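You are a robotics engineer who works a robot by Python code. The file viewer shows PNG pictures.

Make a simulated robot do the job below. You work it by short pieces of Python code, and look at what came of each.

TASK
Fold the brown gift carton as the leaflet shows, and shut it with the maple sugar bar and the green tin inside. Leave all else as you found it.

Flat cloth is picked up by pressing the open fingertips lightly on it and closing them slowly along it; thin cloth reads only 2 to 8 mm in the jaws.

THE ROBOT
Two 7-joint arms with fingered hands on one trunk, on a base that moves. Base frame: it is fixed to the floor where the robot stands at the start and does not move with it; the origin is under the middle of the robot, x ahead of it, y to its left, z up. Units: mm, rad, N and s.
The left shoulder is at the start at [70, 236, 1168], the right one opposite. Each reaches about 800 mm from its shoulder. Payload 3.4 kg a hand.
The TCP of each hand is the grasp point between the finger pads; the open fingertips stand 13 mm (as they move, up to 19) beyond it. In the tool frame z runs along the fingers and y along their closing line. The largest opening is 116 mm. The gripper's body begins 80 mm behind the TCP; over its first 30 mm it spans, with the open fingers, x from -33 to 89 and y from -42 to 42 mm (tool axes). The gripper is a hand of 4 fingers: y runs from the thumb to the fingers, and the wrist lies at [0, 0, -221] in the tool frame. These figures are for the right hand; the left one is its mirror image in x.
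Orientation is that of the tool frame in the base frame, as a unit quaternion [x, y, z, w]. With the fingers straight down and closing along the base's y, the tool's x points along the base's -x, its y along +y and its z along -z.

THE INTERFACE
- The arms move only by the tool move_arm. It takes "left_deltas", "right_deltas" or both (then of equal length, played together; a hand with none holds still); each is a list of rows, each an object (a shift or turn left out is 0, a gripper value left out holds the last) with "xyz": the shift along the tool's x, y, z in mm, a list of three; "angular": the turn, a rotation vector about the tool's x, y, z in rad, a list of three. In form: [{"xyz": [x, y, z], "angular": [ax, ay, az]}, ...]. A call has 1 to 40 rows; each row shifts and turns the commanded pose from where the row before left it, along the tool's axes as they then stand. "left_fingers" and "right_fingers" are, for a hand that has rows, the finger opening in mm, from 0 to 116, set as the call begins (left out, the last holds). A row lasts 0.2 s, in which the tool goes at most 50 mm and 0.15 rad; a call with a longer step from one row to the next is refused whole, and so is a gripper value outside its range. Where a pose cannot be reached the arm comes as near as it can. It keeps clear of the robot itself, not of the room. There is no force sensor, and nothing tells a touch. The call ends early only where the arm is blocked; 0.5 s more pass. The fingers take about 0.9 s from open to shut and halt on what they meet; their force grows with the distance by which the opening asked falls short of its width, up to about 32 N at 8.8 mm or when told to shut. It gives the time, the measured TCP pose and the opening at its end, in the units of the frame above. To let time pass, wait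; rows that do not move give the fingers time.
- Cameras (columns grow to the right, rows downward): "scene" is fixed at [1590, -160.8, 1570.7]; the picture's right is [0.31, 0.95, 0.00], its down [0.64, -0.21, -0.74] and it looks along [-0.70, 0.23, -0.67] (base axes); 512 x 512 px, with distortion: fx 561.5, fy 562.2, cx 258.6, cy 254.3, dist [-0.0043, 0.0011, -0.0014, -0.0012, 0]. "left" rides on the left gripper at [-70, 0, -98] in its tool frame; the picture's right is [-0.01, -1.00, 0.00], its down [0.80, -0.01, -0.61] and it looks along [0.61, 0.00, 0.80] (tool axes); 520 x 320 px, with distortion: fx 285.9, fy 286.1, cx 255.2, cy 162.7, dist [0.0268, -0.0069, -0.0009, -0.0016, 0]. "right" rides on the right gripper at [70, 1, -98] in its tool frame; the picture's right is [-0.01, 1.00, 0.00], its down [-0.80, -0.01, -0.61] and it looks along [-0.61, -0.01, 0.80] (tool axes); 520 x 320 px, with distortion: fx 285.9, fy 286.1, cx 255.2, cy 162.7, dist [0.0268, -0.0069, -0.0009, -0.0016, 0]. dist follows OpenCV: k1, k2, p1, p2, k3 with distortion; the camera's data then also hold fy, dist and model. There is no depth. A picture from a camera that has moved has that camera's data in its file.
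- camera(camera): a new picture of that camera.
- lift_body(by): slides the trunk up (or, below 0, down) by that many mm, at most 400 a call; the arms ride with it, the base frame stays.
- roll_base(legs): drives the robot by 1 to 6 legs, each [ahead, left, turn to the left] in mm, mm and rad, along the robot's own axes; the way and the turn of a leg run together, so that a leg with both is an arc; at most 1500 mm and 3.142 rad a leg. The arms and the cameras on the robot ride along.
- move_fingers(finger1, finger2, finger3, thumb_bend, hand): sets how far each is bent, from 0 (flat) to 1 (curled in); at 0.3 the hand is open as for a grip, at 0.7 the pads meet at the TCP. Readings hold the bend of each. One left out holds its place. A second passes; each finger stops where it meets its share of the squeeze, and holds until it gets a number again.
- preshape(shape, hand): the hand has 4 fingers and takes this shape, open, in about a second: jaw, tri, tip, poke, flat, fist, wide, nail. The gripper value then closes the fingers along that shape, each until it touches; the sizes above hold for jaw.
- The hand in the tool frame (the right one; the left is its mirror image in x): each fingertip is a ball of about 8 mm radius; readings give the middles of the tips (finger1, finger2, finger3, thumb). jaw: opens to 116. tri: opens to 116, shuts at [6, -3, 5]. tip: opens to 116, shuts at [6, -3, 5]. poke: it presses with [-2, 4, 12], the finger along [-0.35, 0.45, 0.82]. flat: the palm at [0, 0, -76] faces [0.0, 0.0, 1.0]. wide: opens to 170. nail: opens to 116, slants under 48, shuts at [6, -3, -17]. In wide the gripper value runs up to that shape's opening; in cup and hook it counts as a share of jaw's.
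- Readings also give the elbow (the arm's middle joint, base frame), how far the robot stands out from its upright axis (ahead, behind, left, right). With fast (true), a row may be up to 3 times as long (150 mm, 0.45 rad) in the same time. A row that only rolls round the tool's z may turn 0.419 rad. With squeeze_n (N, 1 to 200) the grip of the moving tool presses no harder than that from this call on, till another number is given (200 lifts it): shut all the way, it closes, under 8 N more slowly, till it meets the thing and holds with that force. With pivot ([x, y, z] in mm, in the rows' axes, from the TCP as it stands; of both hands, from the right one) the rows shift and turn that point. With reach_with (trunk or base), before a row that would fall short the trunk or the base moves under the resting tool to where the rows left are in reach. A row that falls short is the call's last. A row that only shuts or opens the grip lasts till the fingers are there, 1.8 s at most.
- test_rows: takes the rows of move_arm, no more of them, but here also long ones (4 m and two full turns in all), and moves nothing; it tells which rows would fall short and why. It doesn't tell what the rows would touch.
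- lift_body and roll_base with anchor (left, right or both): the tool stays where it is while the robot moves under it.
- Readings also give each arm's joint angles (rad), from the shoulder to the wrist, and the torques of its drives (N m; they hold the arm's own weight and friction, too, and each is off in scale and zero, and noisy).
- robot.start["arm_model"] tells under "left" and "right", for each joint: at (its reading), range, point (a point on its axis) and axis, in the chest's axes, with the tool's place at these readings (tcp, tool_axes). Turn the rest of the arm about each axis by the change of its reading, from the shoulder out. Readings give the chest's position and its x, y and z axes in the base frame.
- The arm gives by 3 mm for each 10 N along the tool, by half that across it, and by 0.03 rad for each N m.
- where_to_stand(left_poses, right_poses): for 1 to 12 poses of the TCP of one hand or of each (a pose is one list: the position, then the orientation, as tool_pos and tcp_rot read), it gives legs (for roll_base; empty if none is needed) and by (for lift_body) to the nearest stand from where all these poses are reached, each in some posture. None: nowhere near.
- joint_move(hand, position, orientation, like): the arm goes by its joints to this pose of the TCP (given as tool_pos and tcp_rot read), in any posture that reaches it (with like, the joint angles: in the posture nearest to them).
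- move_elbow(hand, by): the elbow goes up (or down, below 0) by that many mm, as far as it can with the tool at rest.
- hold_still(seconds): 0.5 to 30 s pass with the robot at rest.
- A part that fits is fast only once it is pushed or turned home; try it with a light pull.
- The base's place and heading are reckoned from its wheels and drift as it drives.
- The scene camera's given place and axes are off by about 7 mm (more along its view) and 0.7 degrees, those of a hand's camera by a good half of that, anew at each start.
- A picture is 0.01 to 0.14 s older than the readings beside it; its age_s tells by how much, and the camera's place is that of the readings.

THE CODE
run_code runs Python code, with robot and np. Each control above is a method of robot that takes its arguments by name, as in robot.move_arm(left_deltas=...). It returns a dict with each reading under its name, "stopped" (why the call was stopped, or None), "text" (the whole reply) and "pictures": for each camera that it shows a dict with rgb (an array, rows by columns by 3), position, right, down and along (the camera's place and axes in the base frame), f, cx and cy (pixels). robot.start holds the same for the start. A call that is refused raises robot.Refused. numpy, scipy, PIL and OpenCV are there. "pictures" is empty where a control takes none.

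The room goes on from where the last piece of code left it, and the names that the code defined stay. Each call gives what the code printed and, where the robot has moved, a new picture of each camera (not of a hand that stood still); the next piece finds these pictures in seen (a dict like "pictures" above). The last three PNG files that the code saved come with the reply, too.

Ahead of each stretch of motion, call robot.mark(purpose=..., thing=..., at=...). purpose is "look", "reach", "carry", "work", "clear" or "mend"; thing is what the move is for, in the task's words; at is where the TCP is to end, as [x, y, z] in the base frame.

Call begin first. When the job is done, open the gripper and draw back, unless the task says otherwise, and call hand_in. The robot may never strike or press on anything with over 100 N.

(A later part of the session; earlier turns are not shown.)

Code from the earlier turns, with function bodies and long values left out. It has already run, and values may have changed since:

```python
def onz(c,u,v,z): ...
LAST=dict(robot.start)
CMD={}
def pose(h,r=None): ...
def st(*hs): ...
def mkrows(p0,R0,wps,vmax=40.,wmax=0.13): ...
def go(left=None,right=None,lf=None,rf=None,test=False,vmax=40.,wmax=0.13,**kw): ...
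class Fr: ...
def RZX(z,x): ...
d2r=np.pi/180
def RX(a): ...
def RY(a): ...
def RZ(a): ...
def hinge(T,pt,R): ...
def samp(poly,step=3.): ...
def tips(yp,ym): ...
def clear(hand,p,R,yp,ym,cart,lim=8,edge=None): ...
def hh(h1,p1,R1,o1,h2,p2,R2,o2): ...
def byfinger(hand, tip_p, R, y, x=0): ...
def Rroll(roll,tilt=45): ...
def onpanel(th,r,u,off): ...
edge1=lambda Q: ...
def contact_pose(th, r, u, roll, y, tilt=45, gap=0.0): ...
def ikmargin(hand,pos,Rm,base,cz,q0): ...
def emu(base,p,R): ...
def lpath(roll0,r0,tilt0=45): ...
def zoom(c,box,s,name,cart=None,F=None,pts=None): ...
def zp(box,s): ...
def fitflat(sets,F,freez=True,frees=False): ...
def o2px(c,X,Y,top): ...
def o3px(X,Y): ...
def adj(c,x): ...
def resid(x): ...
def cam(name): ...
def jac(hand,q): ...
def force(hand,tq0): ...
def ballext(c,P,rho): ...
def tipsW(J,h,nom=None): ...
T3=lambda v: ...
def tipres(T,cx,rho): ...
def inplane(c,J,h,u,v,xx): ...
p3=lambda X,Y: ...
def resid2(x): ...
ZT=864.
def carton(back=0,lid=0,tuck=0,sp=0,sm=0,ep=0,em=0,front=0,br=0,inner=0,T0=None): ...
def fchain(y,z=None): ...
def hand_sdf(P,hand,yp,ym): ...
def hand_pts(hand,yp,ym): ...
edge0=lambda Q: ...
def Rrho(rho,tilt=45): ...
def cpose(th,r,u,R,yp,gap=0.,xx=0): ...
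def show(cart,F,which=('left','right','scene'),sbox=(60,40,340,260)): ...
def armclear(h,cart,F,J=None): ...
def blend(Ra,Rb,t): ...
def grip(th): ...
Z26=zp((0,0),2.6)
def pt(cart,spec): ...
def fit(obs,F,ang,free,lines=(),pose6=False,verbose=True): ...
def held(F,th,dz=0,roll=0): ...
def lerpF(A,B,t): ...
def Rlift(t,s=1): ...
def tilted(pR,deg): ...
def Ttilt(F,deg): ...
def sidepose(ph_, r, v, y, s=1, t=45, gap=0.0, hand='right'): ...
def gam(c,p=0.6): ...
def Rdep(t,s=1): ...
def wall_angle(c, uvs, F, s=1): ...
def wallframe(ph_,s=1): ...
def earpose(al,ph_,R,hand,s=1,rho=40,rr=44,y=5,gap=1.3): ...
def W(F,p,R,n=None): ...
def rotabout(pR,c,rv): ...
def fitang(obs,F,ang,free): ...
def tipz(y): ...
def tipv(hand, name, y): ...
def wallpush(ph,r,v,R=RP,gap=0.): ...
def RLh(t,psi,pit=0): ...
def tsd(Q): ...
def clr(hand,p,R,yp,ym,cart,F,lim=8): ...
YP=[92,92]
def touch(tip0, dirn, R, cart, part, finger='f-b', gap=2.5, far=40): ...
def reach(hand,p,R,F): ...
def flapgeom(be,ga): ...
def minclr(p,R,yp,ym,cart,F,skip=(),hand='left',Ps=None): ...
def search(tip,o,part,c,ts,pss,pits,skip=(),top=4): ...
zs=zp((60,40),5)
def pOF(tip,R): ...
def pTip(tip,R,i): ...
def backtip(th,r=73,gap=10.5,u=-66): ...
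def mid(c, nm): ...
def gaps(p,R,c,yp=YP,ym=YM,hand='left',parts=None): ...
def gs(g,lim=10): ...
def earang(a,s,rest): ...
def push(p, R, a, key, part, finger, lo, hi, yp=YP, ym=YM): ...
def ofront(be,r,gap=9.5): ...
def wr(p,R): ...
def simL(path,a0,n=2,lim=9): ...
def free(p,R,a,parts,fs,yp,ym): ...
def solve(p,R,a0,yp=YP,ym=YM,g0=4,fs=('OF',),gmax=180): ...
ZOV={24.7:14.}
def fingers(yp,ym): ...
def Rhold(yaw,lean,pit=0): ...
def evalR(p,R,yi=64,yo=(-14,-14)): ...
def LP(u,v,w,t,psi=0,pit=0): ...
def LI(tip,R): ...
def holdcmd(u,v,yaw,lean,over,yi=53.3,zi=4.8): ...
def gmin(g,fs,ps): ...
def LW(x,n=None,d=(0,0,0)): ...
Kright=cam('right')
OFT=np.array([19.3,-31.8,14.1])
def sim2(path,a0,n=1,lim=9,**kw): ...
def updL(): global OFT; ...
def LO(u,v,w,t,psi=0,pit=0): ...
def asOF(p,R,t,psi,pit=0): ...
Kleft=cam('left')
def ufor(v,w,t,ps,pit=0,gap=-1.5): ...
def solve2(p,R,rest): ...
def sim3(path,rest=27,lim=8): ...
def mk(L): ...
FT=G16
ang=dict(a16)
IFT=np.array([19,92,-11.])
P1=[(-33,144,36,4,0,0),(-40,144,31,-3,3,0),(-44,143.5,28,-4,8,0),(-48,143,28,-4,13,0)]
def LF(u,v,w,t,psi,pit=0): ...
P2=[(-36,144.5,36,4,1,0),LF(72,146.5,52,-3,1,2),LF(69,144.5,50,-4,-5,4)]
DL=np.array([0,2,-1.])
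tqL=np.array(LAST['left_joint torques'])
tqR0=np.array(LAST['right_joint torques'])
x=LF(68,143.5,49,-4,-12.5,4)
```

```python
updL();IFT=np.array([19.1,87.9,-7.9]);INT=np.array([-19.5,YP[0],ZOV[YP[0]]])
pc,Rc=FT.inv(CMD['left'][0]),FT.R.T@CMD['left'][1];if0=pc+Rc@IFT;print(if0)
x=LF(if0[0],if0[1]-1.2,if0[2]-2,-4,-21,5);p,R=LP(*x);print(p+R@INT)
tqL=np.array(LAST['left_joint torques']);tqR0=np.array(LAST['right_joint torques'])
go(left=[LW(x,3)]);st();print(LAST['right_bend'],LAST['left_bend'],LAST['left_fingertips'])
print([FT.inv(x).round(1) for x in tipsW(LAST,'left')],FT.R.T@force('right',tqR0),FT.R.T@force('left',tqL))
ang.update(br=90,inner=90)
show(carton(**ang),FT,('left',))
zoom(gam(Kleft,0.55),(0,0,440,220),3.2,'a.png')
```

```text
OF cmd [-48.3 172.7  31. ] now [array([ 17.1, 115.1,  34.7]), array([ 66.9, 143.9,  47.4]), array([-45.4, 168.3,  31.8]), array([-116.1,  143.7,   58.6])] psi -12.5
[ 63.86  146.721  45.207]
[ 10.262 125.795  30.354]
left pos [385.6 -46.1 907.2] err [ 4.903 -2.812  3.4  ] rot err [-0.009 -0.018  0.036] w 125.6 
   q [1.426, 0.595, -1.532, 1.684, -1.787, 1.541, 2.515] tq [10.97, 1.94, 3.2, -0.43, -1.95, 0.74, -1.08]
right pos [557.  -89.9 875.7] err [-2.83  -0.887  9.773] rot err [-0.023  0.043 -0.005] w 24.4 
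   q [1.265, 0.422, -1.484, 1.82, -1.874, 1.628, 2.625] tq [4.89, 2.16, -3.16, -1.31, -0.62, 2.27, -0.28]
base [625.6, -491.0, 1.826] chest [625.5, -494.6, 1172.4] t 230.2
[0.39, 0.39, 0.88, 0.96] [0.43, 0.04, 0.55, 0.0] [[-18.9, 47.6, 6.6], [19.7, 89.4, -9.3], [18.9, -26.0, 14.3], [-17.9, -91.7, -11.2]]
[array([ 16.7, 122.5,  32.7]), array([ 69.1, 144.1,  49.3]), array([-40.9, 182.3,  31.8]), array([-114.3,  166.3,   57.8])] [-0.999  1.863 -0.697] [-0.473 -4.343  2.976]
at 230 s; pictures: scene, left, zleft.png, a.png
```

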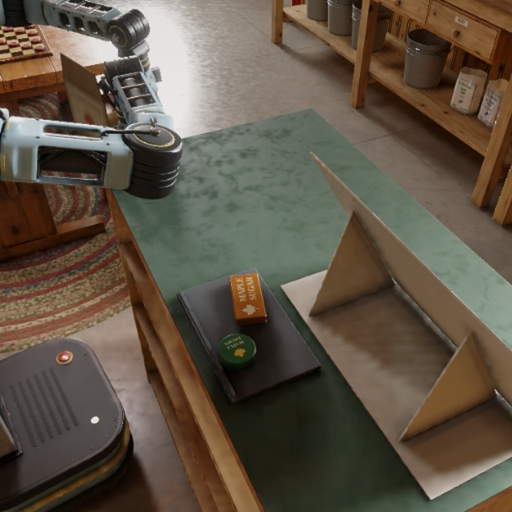

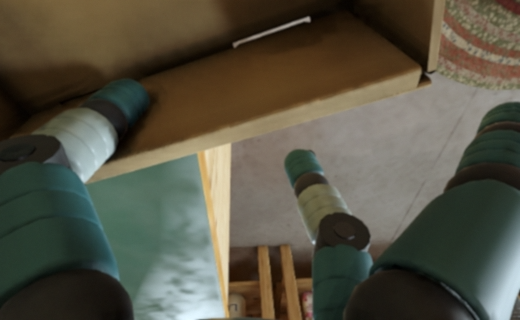

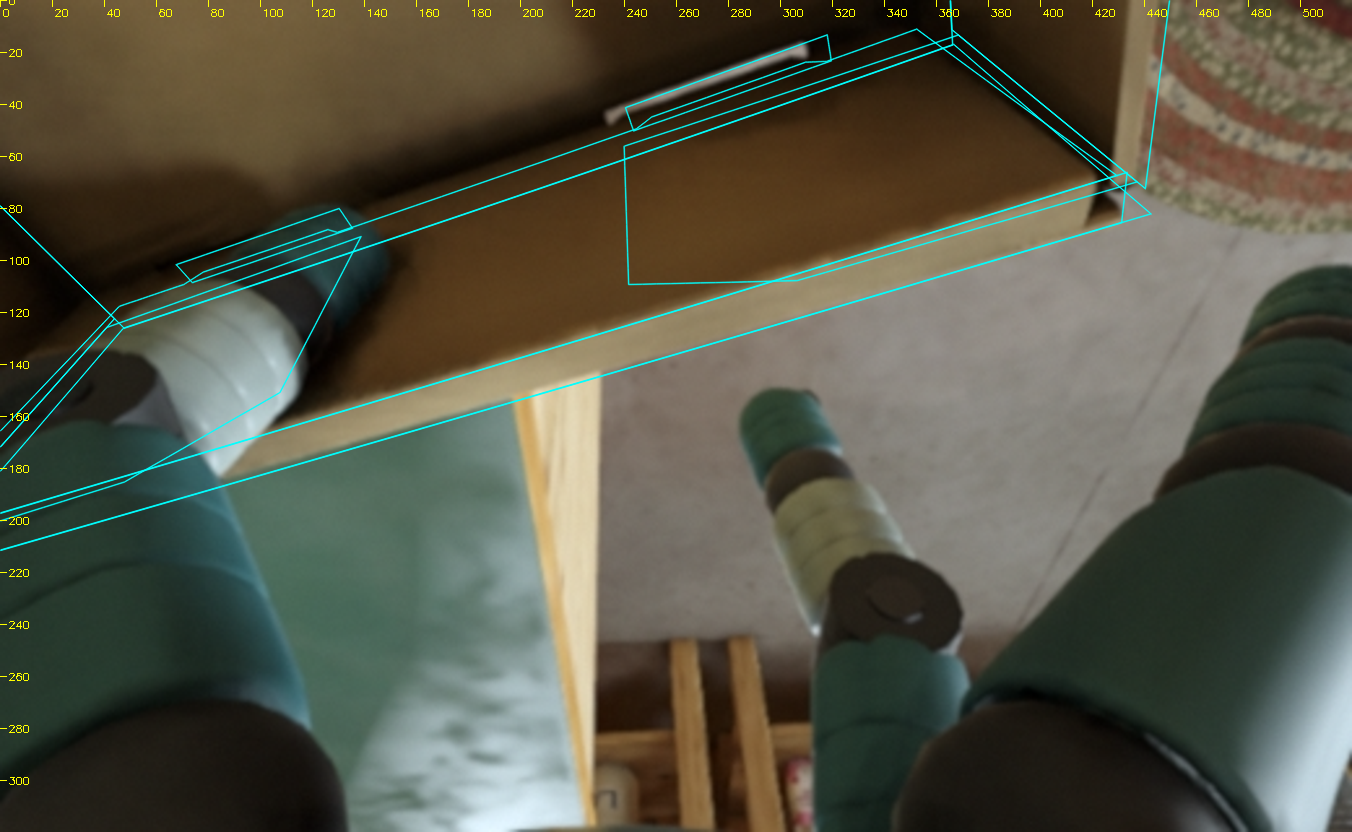

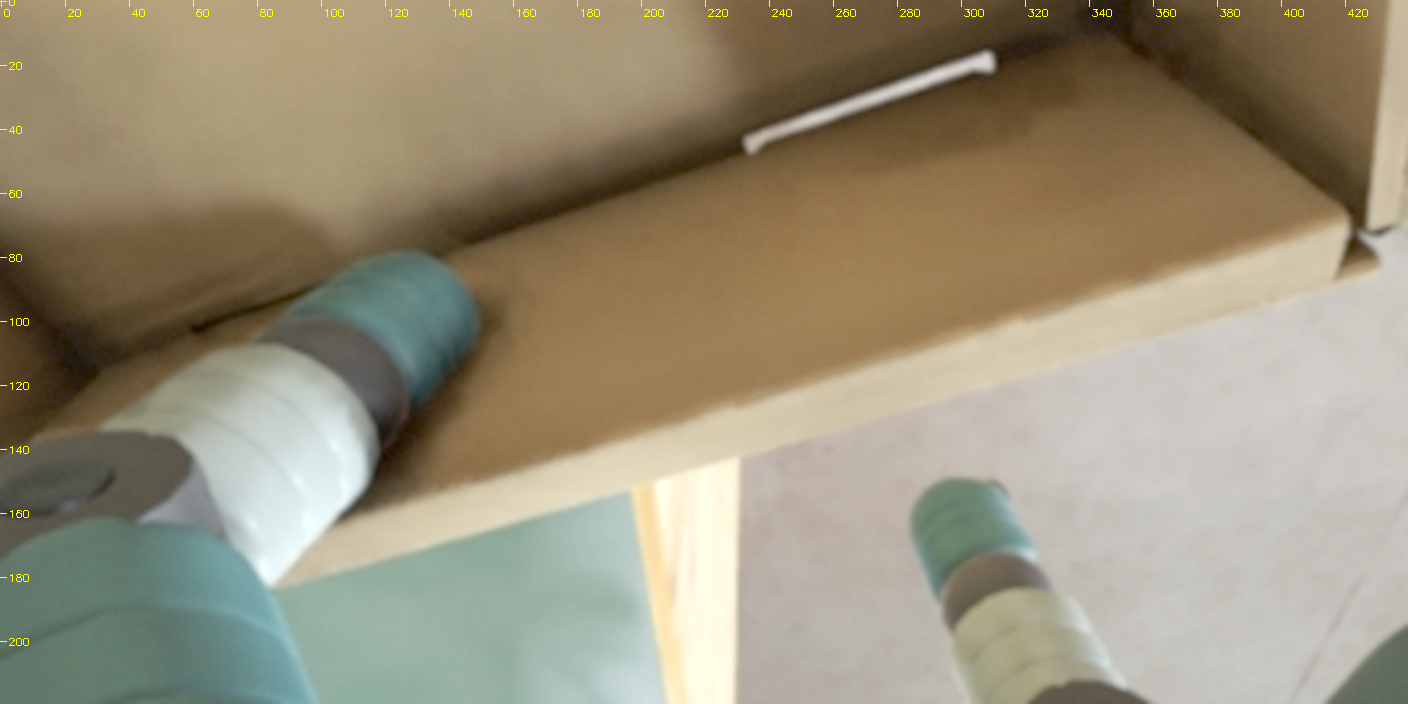

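```python
x=LF(if0[0]+2,if0[1]+4.5,if0[2]+2,-3,-3,3);p,R=LP(*x);print(p+R@INT, p+R@OFT, gs(gaps(p,R,carton(**ang)),8))
robot.mark(purpose='clear',thing='front wall of the gift carton',at=[float(x_) for x_ in LW(x)[0]])
go(left=[LW(x,3)]);st();print(LAST['right_bend'],LAST['left_bend'],LAST['left_fingertips'])
print([FT.inv(x).round(1) for x in tipsW(LAST,'left')])
show(carton(**ang),FT,('left','right'))
zoom(gam(Kleft,0.55),(0,0,440,220),3.2,'a.png')
```

```text
[ 21.133 115.503  34.927] [-48.839 158.181  31.026] IN/earp 7 IF/front 7 IN/bridge 4 IN/inner 3
left pos [394.  -63.8 907.6] err [ 1.852 -0.963  0.677] rot err [ 0.005  0.    -0.001] w 109.5 
   q [1.438, 0.599, -1.539, 1.74, -1.754, 1.578, 2.843] tq [12.0, -0.48, 6.33, 1.28, 0.09, 0.09, 0.17]
right pos [556.8 -89.7 875.7] err [-3.03  -0.687  9.773] rot err [-0.023  0.043 -0.003] w 24.3 
   q [1.269, 0.426, -1.478, 1.829, -1.869, 1.634, 2.623] tq [5.22, 1.91, -2.77, -1.18, -0.97, 1.53, -0.17]
base [625.6, -490.9, 1.826] chest [624.4, -493.8, 1170.3] t 231.4
[0.39, 0.39, 0.88, 0.96] [0.54, 0.0, 0.55, 0.0] [[-18.7, 31.7, 6.5], [19.2, 91.9, -12.2], [18.9, -26.0, 14.3], [-17.9, -91.7, -11.2]]
[array([  8.4, 115.4,  34.4]), array([ 71.3, 149.1,  52.2]), array([-47.5, 156.3,  31.7]), array([-113.8,  121.4,   58.4])]
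at 231 s; pictures: scene, left, zleft.png, zright.png, a.png
```

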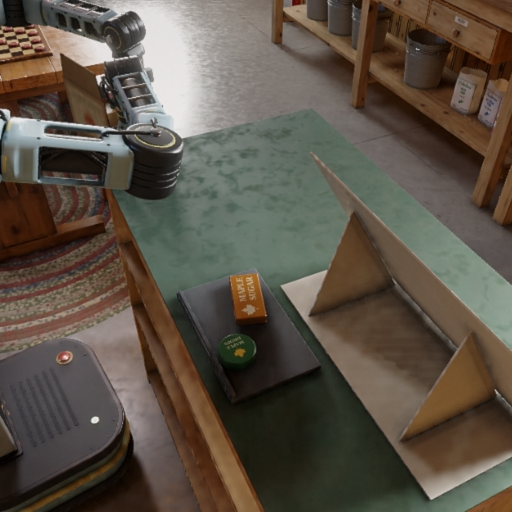

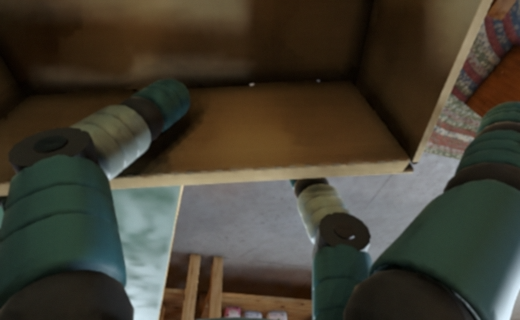

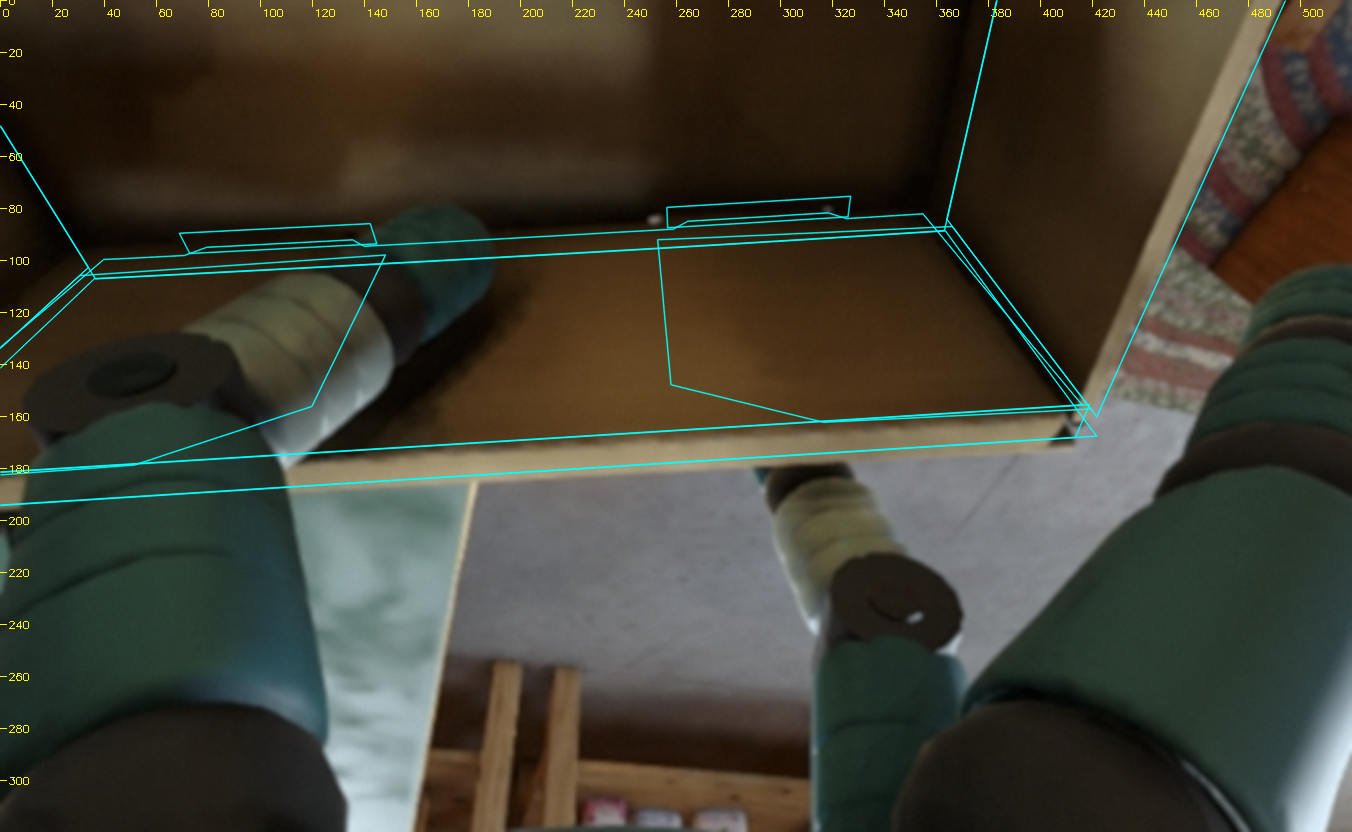

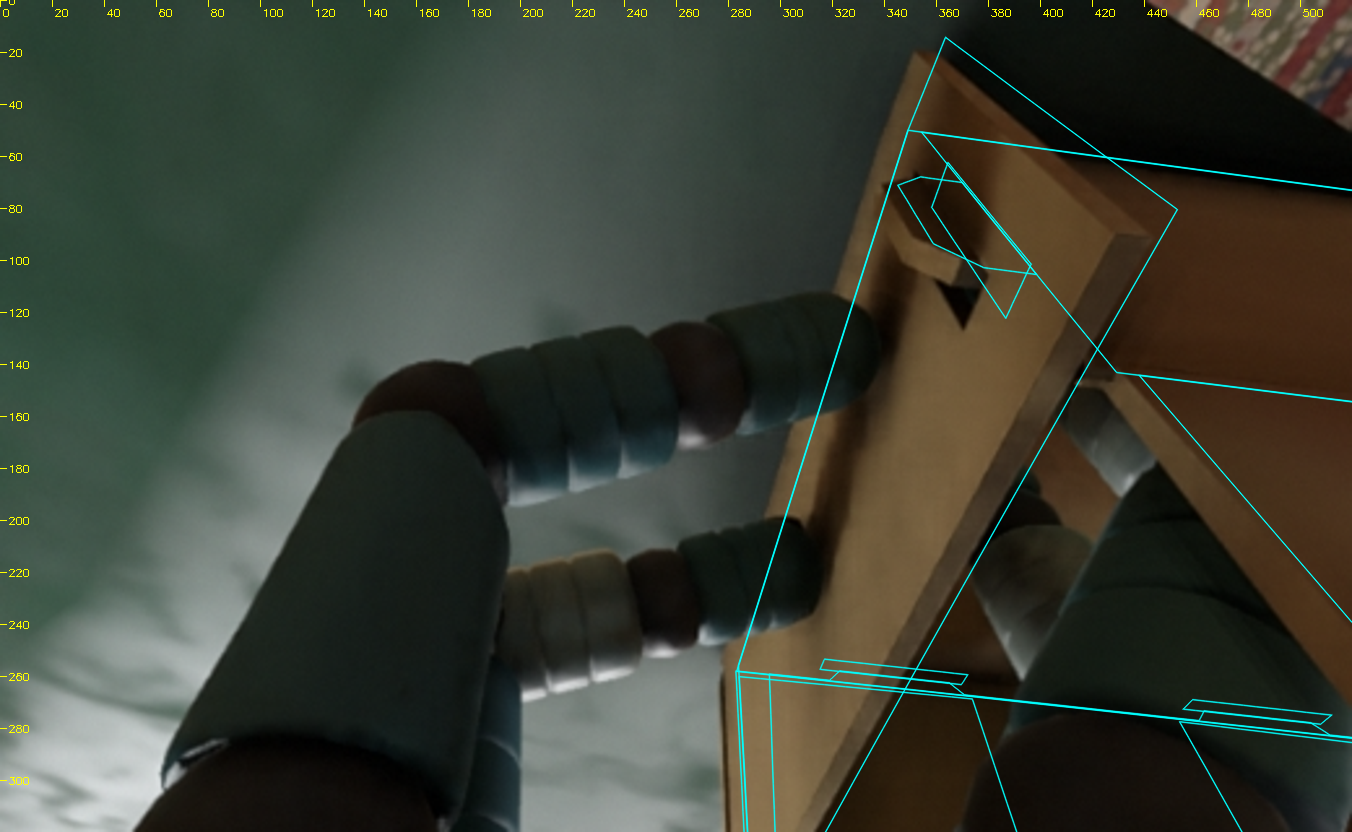

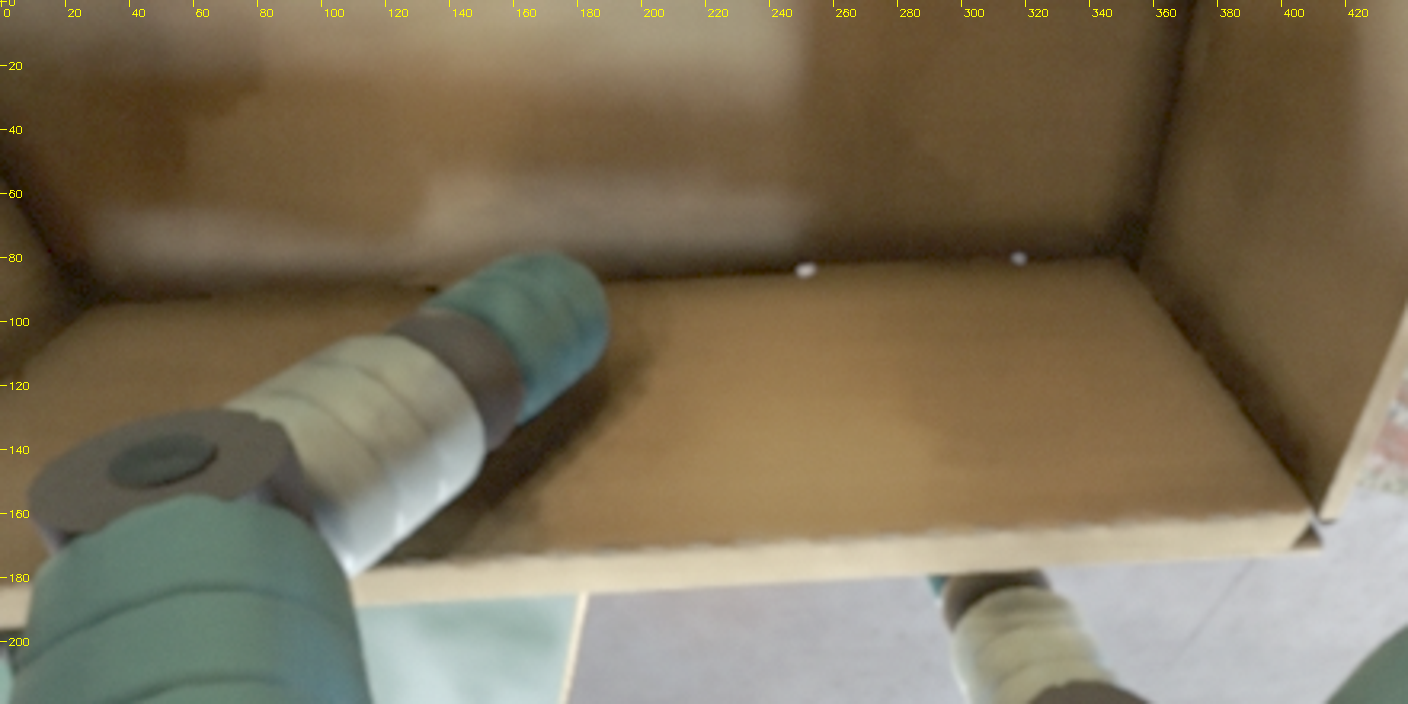

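```python
print(LAST['right_elbow'],LAST['left_elbow'],LAST['trunk travel left (down, up)'],LAST['stands out'])
for h in('left','right'):
    p,R=pose(h);print(h,'wrist',(p-221*R[:,2]).round(),np.linalg.norm(p-221*R[:,2]-LAST[h+'_elbow']))
Kscene=cam('scene');zoom(Kscene,(165,255,335,410),8,'a.png')
zoom(Kscene,(260,130,512,512),3,'b.png')
```

```text
[858.2, -103.2, 1091.9] [192.3, -285.2, 1140.8] [-678.0, 262.0] [513.0, 263.0, 429.0, 379.0]
left wrist [ 409.  -71. 1128.] 304.8407910340691
right wrist [ 550.  -95. 1097.] 308.02494171710947
at 231 s; pictures: a.png, b.png
```

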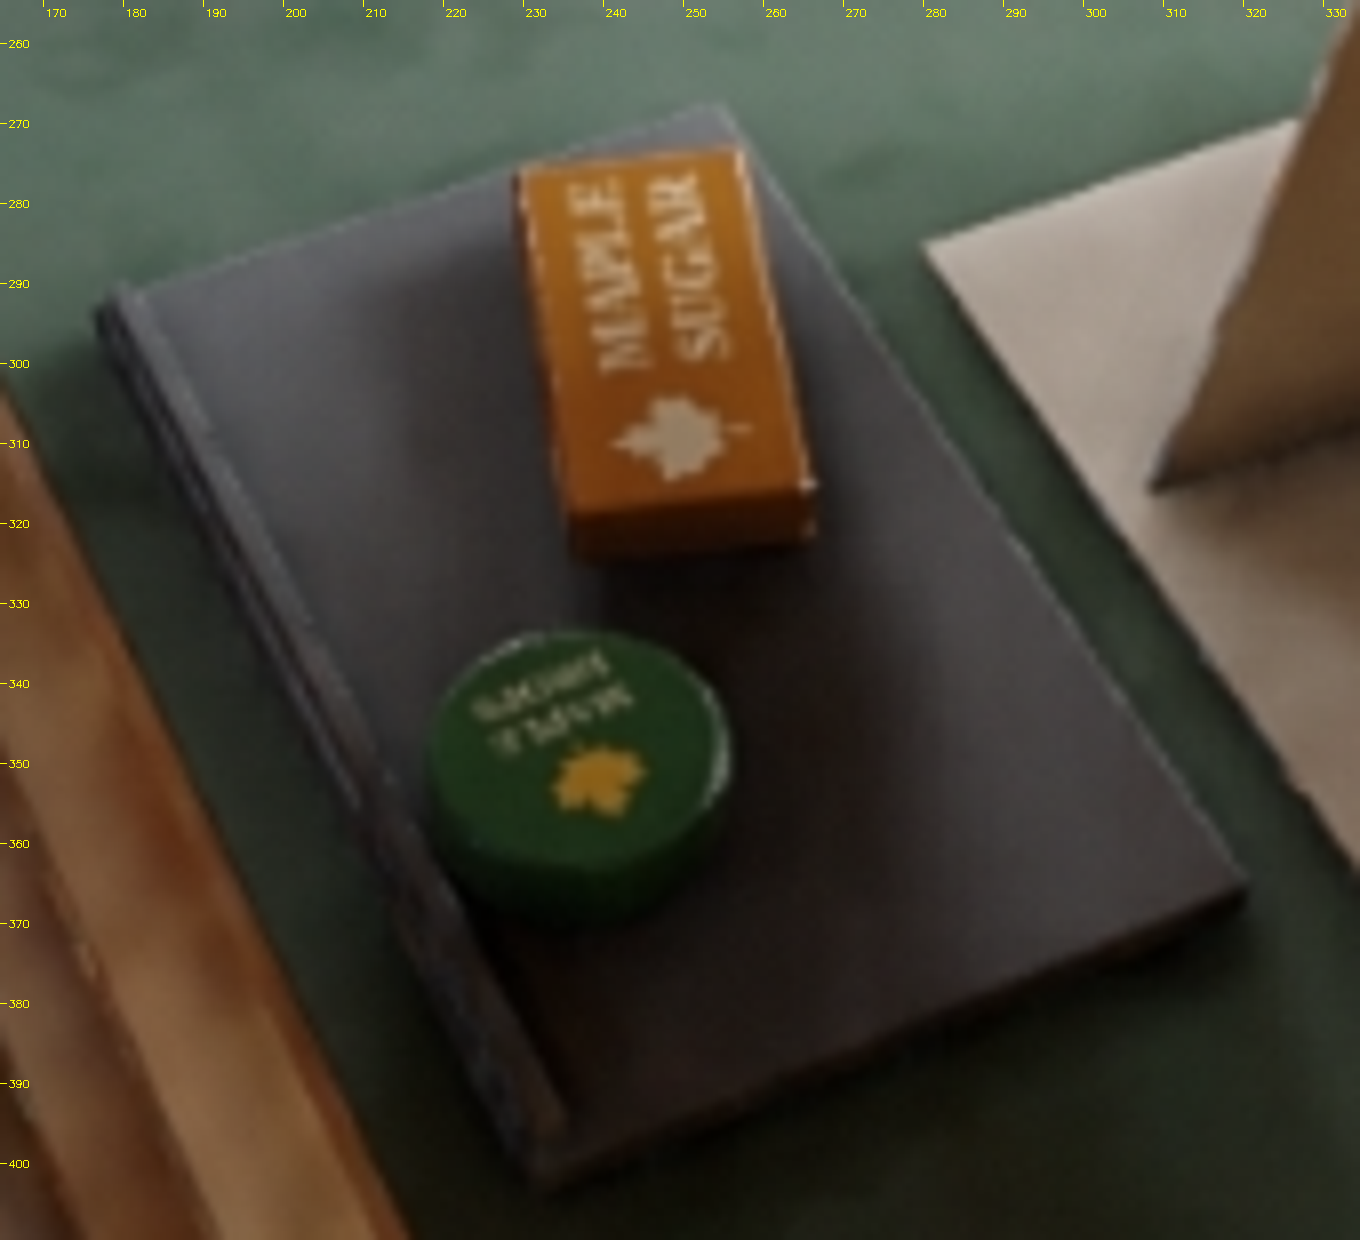

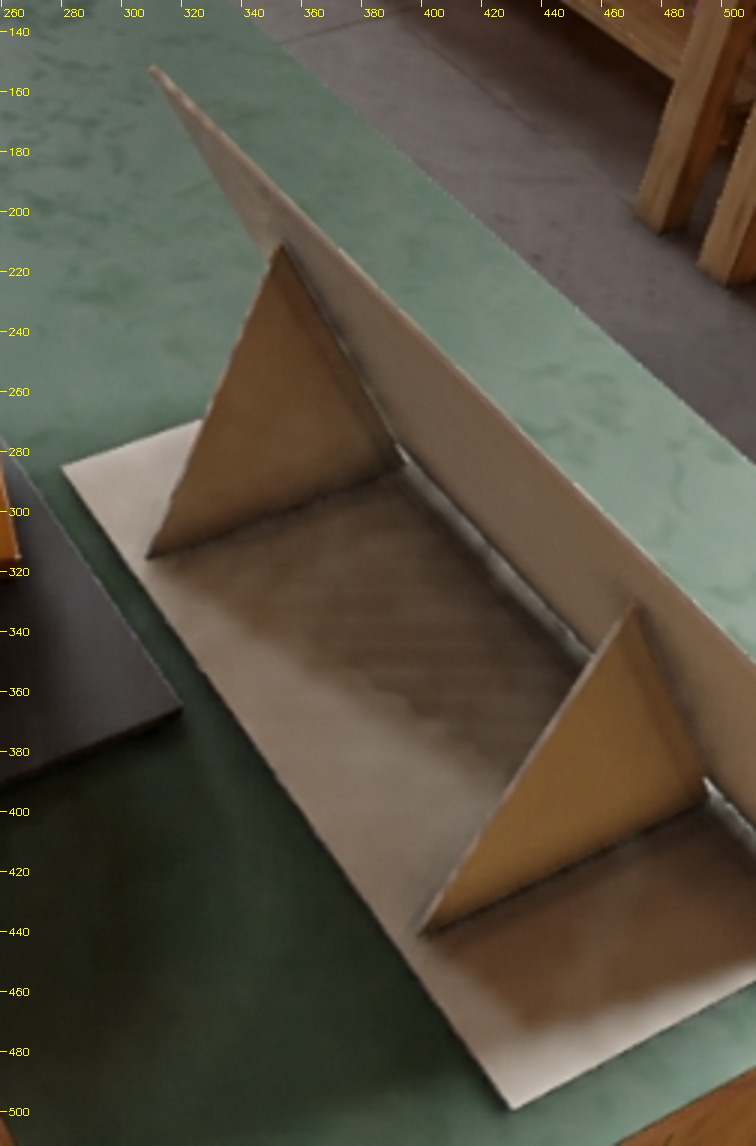

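```python
z8=zp((165,255),8)
def hgt(top,bot,zb):
    B=onz(Kscene,*z8(*bot),zb);best=min((np.linalg.norm(onz(Kscene,*z8(*top),zb+h)[:2]-B[:2]),h) for h in np.arange(0,50,.25));return best
print('book',hgt((1243,885),(1245,908),862),hgt((540,1165),(543,1195),862))
ZB=869.
print('bar',hgt((567,512),(575,566),ZB),hgt((815,483),(812,540),ZB))
for hb in(16,):
    C=np.array([onz(Kscene,*z8(*q),ZB+hb) for q in[(514,172),(741,147),(816,484),(566,512)]]);print(C.round(1),[np.linalg.norm(C[i]-C[(i+1)%4]).round(1) for i in range(4)],C.mean(0))
    d=(C[2]+C[3]-C[0]-C[1]);print('axis',np.arctan2(d[1],d[0])/d2r)
print('tin',hgt((590,868),(592,928),ZB))
for ht in(17,):
    Q=np.array([onz(Kscene,*z8(*q),ZB+ht) for q in[(427,750),(470,668),(570,629),(690,670),(733,750),(690,832),(590,868),(470,828)]])
    A=np.c_[2*Q[:,:2],np.ones(len(Q))];s=np.linalg.lstsq(A,(Q[:,:2]**2).sum(1),rcond=None)[0];print(s[:2],2*np.sqrt(s[2]+s[0]**2+s[1]**2))
print([onz(Kscene,*z8(*q),ZB).round() for q in[(120,285),(720,103),(1243,885),(540,1165)]],onz(Kscene,*z8(920,243),864).round(),onz(Kscene,*z8(1152,490),864).round())
```

```text
book (np.float64(0.9296103348837387), np.float64(7.0)) (np.float64(0.2748200856958863), np.float64(9.75))
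bar (np.float64(1.2123958369216137), np.float64(16.5)) (np.float64(0.38734241552555243), np.float64(17.5))
[[ 922.4    0.5  885. ]
 [ 930.    49.4  885. ]
 [1026.5   34.3  885. ]
 [1018.3  -15.6  885. ]] [np.float64(49.5), np.float64(97.8), np.float64(50.5), np.float64(97.3)] [974.297  17.163 885.   ]
axis -9.242985951003707
tin (np.float64(0.0410564981986497), np.float64(18.5))
[1076.133  -29.492] 57.06944084413411
[array([914., -85., 869.]), array([900.,  54., 869.]), array([1133.,   84.,  869.]), array([1151.,  -59.,  869.])] [950.  84. 864.] [1032.  106.  864.]
at 231 s; pictures: none, as the robot has not moved
```

```python
GB=Fr([545.,-130,ZT],3*d2r)
def lidR(al,tilt=20):
    a=al*d2r;s=np.array([0,np.cos(a),np.sin(a)]);n=np.array([0,-np.sin(a),np.cos(a)]);z=np.cos(tilt*d2r)*np.array([1.,0,0])-np.sin(tilt*d2r)*n
    return np.stack([s,np.cross(z,s),z],1),s,n
pl,Rl=FT.inv(CMD['left'][0]),FT.R.T@CMD['left'][1]
Rpre=GB.R@lidR(90)[0];Rmid=blend(CMD['left'][1],Rpre,0.45)
lw=[W(FT,pl+[0,0,50],Rl,2),(FT.p(pl+[-110,8,75]),blend(CMD['left'][1],Rpre,0.2),3),(np.array([285.,-85,1020]),Rmid,3)]
cB=carton(**{**ang,'front':88})
prev=CMD['left']
for w in lw:
    for t in(.33,.66,1):
        p=prev[0]+(w[0]-prev[0])*t;R=blend(prev[1],w[1],t);print(FT.inv(p).round(),gs(gaps(FT.inv(p),FT.R.T@R,cB,[32,92],[92,26]),15))
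    prev=w
pr,Rr=FT.inv(CMD['right'][0]),FT.R.T@CMD['right'][1];prl=pr+[0,0,7.5]
rw=[W(FT,pr,Rr,4),W(FT,prl,Rr,2)]+[W(lerpF(FT,GB,t),prl,Rr,1) for t in(.06,.2,.38,.58,.78,.93,1)]
r=go(left=lw,right=rw,test=True)
```

```text
[-23. 137.  59.] IN/earp 14 IF/earp 12 IN/front 11 IF/front 7 OF/front 12 IN/bridge 5 IF/bridge 7 OF/bridge 12 IN/inner 4 IF/inner 14
[-23. 137.  76.] IN/front 11 OF/front 13 IN/bridge 5 OF/bridge 14 IN/inner 4
[-23. 137.  93.] IN/bridge 14 IN/inner 14
[-60. 140. 101.] 
[-96. 142. 109.] 
[-133.  145.  118.] 
[-132.  151.  130.] 
[-131.  156.  143.] 
[-130.  162.  156.] 
13 rows: every row is in reach
left fingertips at the last pose, as now bent (base frame): [[317.0, -106.0, 1011.0], [367.0, -104.0, 1066.0], [269.0, -56.0, 1014.0], [197.0, -82.0, 989.0]]
right fingertips at the last pose, as now bent (base frame): [[613.0, -110.0, 865.0], [606.0, -73.0, 865.0], [640.0, -66.0, 894.0], [644.0, -103.0, 888.0]]
at 231 s; pictures: scene
```

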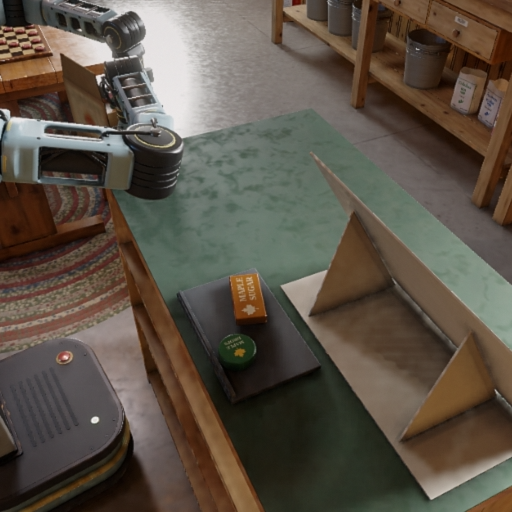

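```python
robot.mark(purpose='carry',thing='gift carton, wholly onto the table',at=[float(x) for x in rw[-1][0]])
go(left=lw,right=rw,rf=91);st();print(LAST['right_fingertips'],LAST['left_fingertips'])
ang.update(front=88,back=90,sp=89,sm=89,lid=0)
show(carton(**ang),GB,sbox=(60,40,340,260))
```

```text
Traceback (most recent call last):
  File "code202", line 3, in <module>
    go(left=lw,right=rw,rf=91);st();print(LAST['right_fingertips'],LAST['left_fingertips'])
    ~~^^^^^^^^^^^^^^^^^^^^^^^^
  File "code8", line 27, in go
    r=upd(robot.move_arm(**args,**kw))
          ~~~~~~~~~~~~~~^^^^^^^^^^^^^
Refused: row 6 steps farther than a row can; nothing moved
at 231 s; pictures: scene
```

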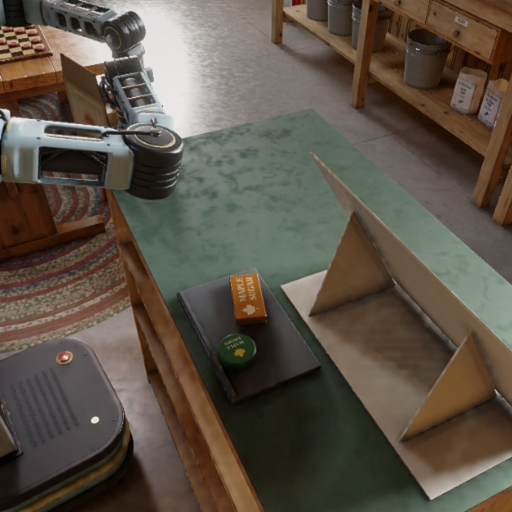

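```python
lw[2]=(lw[2][0],lw[2][1],None);lw[1]=(lw[1][0],lw[1][1],None)
print(len(mkrows(*CMD['left'],lw,40,.14)[0]))
robot.mark(purpose='carry',thing='gift carton, wholly onto the table',at=[float(x) for x in rw[-1][0]])
go(left=lw,right=rw,rf=91,wmax=.14);st();print(LAST['right_fingertips'],LAST['left_fingertips'])
ang.update(front=88,back=90,sp=89,sm=89,lid=0)
show(carton(**ang),GB,sbox=(60,40,340,260))
```

```text
9
left pos [ 286.   -86.2 1018.7] err [ 1.  -1.2 -1.3] rot err [ 0.003 -0.005 -0.001] w 109.4 
   q [1.323, 1.478, -1.283, 2.149, -1.388, 0.873, 1.74] tq [6.88, 1.33, 6.25, 0.91, 0.15, -0.57, 0.14]
right pos [657.2 -82.6 878.9] err [-2.983 -0.831  5.473] rot err [-0.001  0.017  0.005] w 90.7 
   q [1.222, 0.763, -1.433, 2.065, -1.862, 1.66, 2.901] tq [8.25, 2.7, 2.11, 0.03, -0.2, 1.12, -0.1]
base [625.6, -491.0, 1.826] chest [623.7, -492.4, 1170.4] t 234.8
[[19.7, 56.7, 3.7], [-19.4, 56.2, 4.2], [-19.1, -53.3, 3.9], [18.2, -52.6, 5.2]] [[-18.7, 31.7, 6.5], [19.0, 91.5, -11.3], [18.9, -26.0, 14.3], [-17.9, -91.7, -11.2]]
at 235 s; pictures: scene, right, left, zleft.png, zright.png, zscene.png
```

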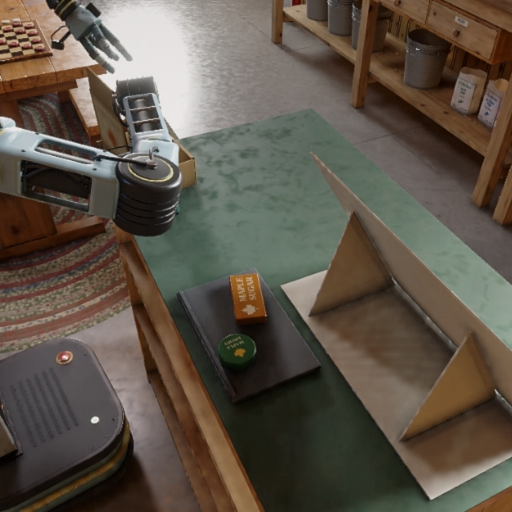

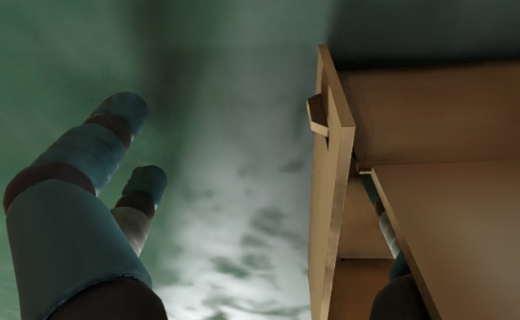

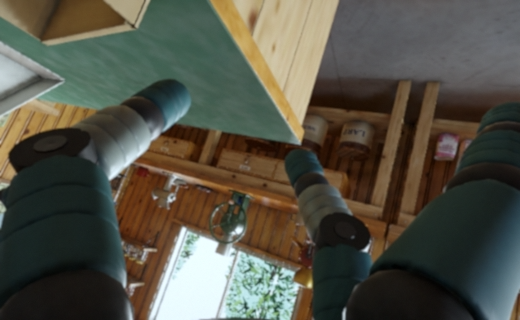

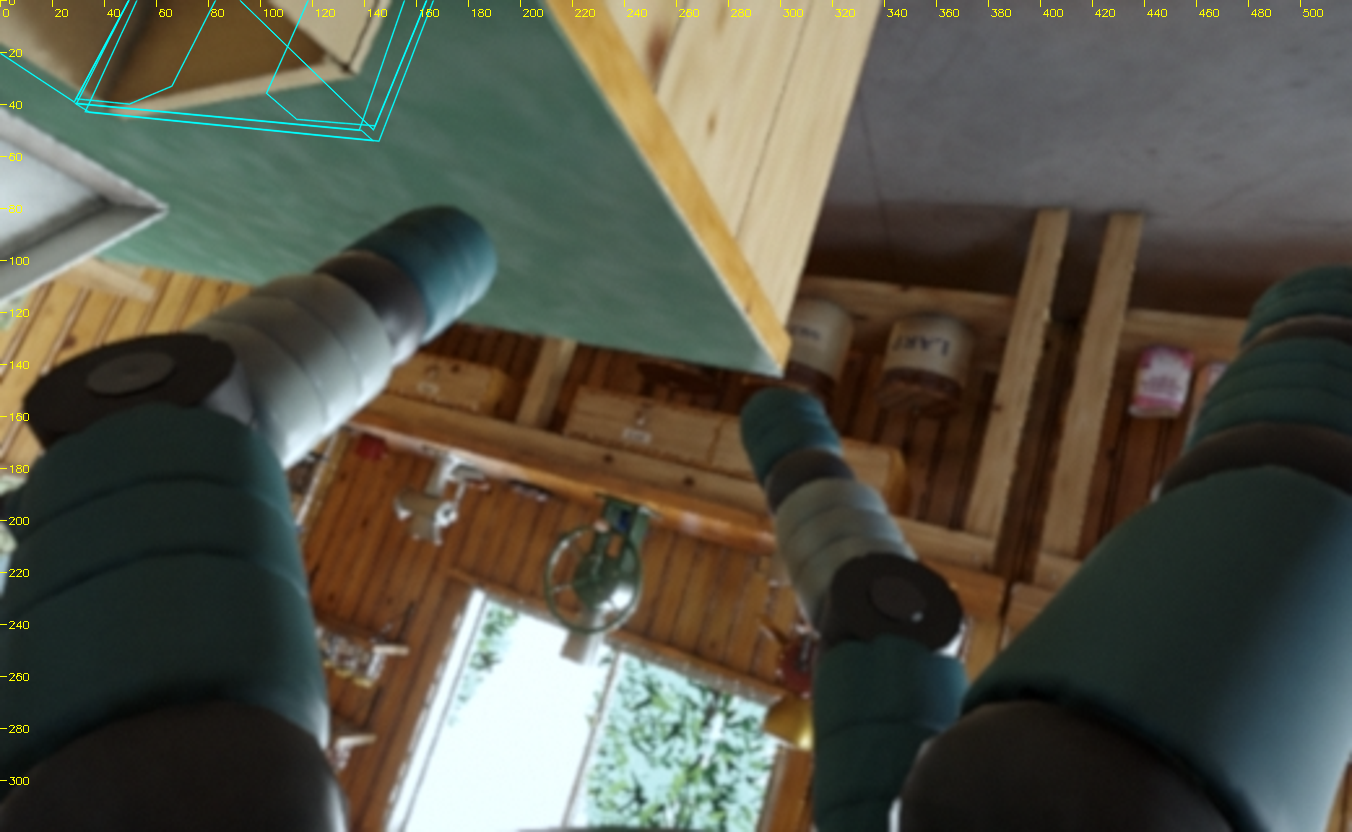

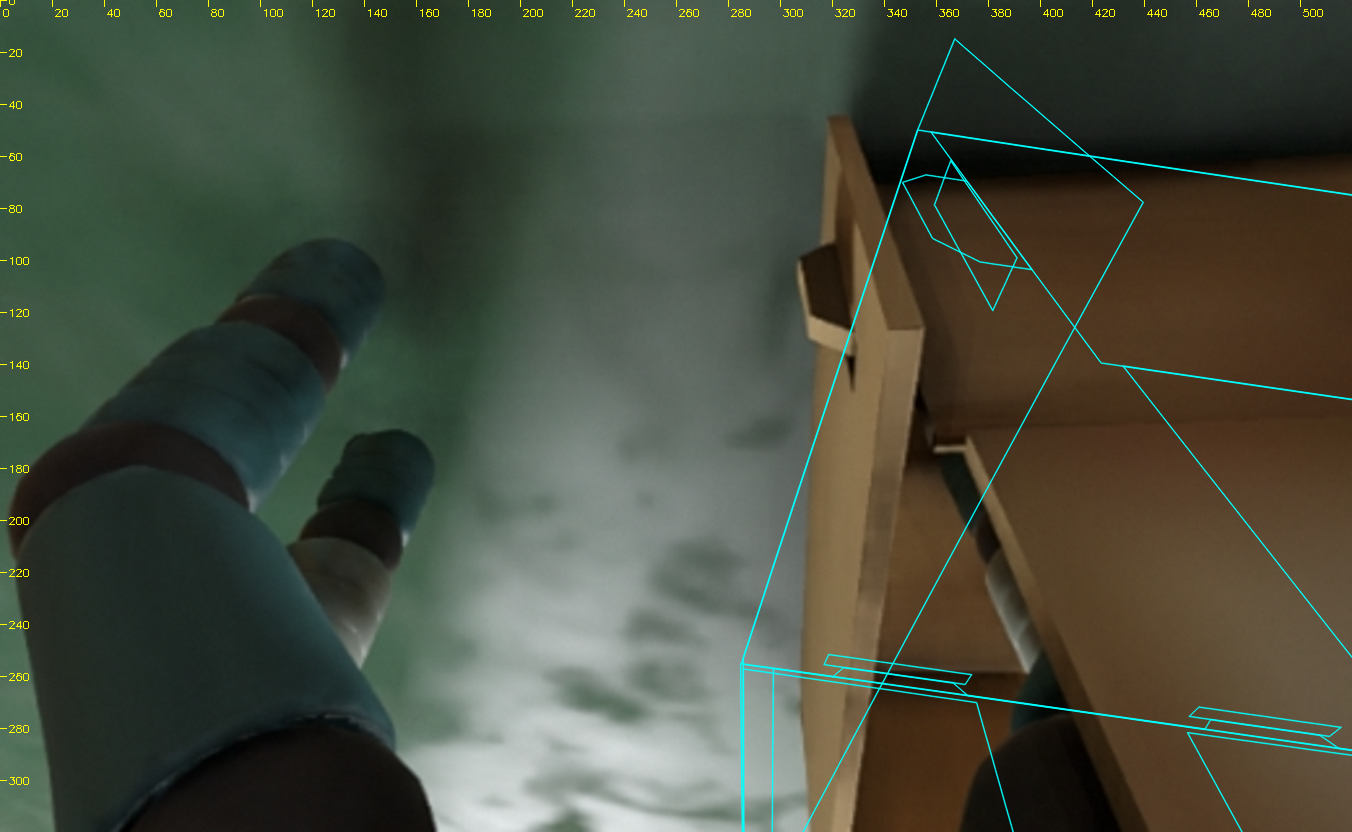

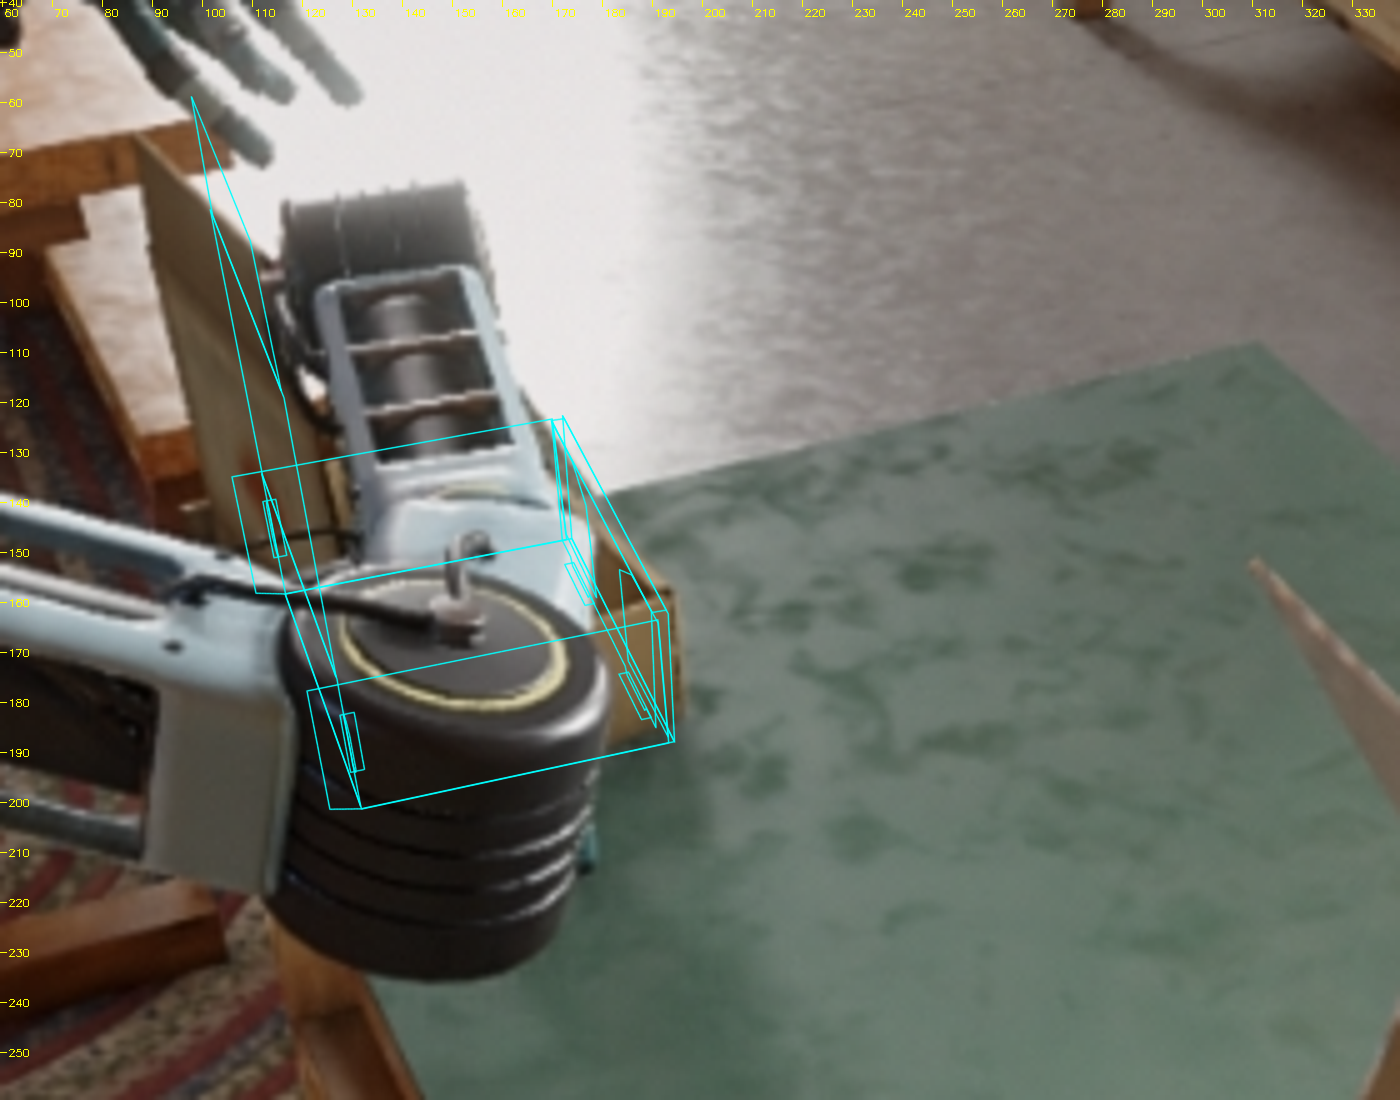

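```python
obs=[(Kright,('sidep',2),Z26(923,327)),(Kright,('sidep',1),Z26(848,116)),(Kright,('tab1',3),Z26(810,339)),(Kright,('back',2),Z26(934,452)),(Kright,('lid',1),Z26(968,449)),
(Kleft,('sidem',3),Z26(342,66)),(Kleft,('front',2),Z26(100,113)),(Kleft,('front',3),Z26(352,73)),
(Kscene,('front',2),zs(672,590)),(Kscene,('tuck',3),zs(136,134)),(Kscene,('sidem',2),zs(183,508))]
GC,aC=fit(obs,Fr([545.,-140,ZT],14*d2r),ang,['back','sp','lid'])
pR,RR=GC.inv(pose('right')[0]),GC.R.T@pose('right')[1];print(pR,RR.round(2),[GC.inv(t).round() for t in tipsW(LAST,'right')])
print(gs(gaps(pR,RR,carton(**aC),[56,56],[53,53],'right',parts=['back','lid','tuck','sidep']),15))
zoom(Kright,(0,0,520,320),2.6,'a.png',carton(**aC),GC);zoom(Kscene,(60,40,260,240),6,'b.png',carton(**aC),GC)
print(LAST['right_elbow'])
```

```text
O [ 556.991 -138.095  864.   ] deg 16.54 {'back': 90.2, 'lid': -0.3, 'tuck': 0.0, 'sp': 89.5, 'sm': 89.0, 'ep': 91.0, 'em': 91.0, 'front': 88.0, 'br': 90.0, 'inner': 90.0}  res [-0.  -1.1 -3.   0.3  1.4 -1.5  1.8 -0.1 -3.2  0.8  0.5 -0.5 13.1  5.   0.4  2.4 -0.3 -1.7 -0.4 -3.  -2.4 -0.1]
[111.86   24.676  14.9  ] [[-0.08 -0.99  0.07]
 [-1.    0.08 -0.  ]
 [-0.   -0.07 -1.  ]] [array([54., 10.,  7.]), array([58., 49.,  7.]), array([167.,  39.,  15.]), array([163.,   2.,  13.])]
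IN/back -2 IN/lid -4 body/lid -7 cam/lid 4 wrist/lid -8 wrist/tuck -5 IN/sidep 12 IF/sidep 9
[948.0, -127.4, 1100.7]
at 235 s; pictures: a.png, b.png
```

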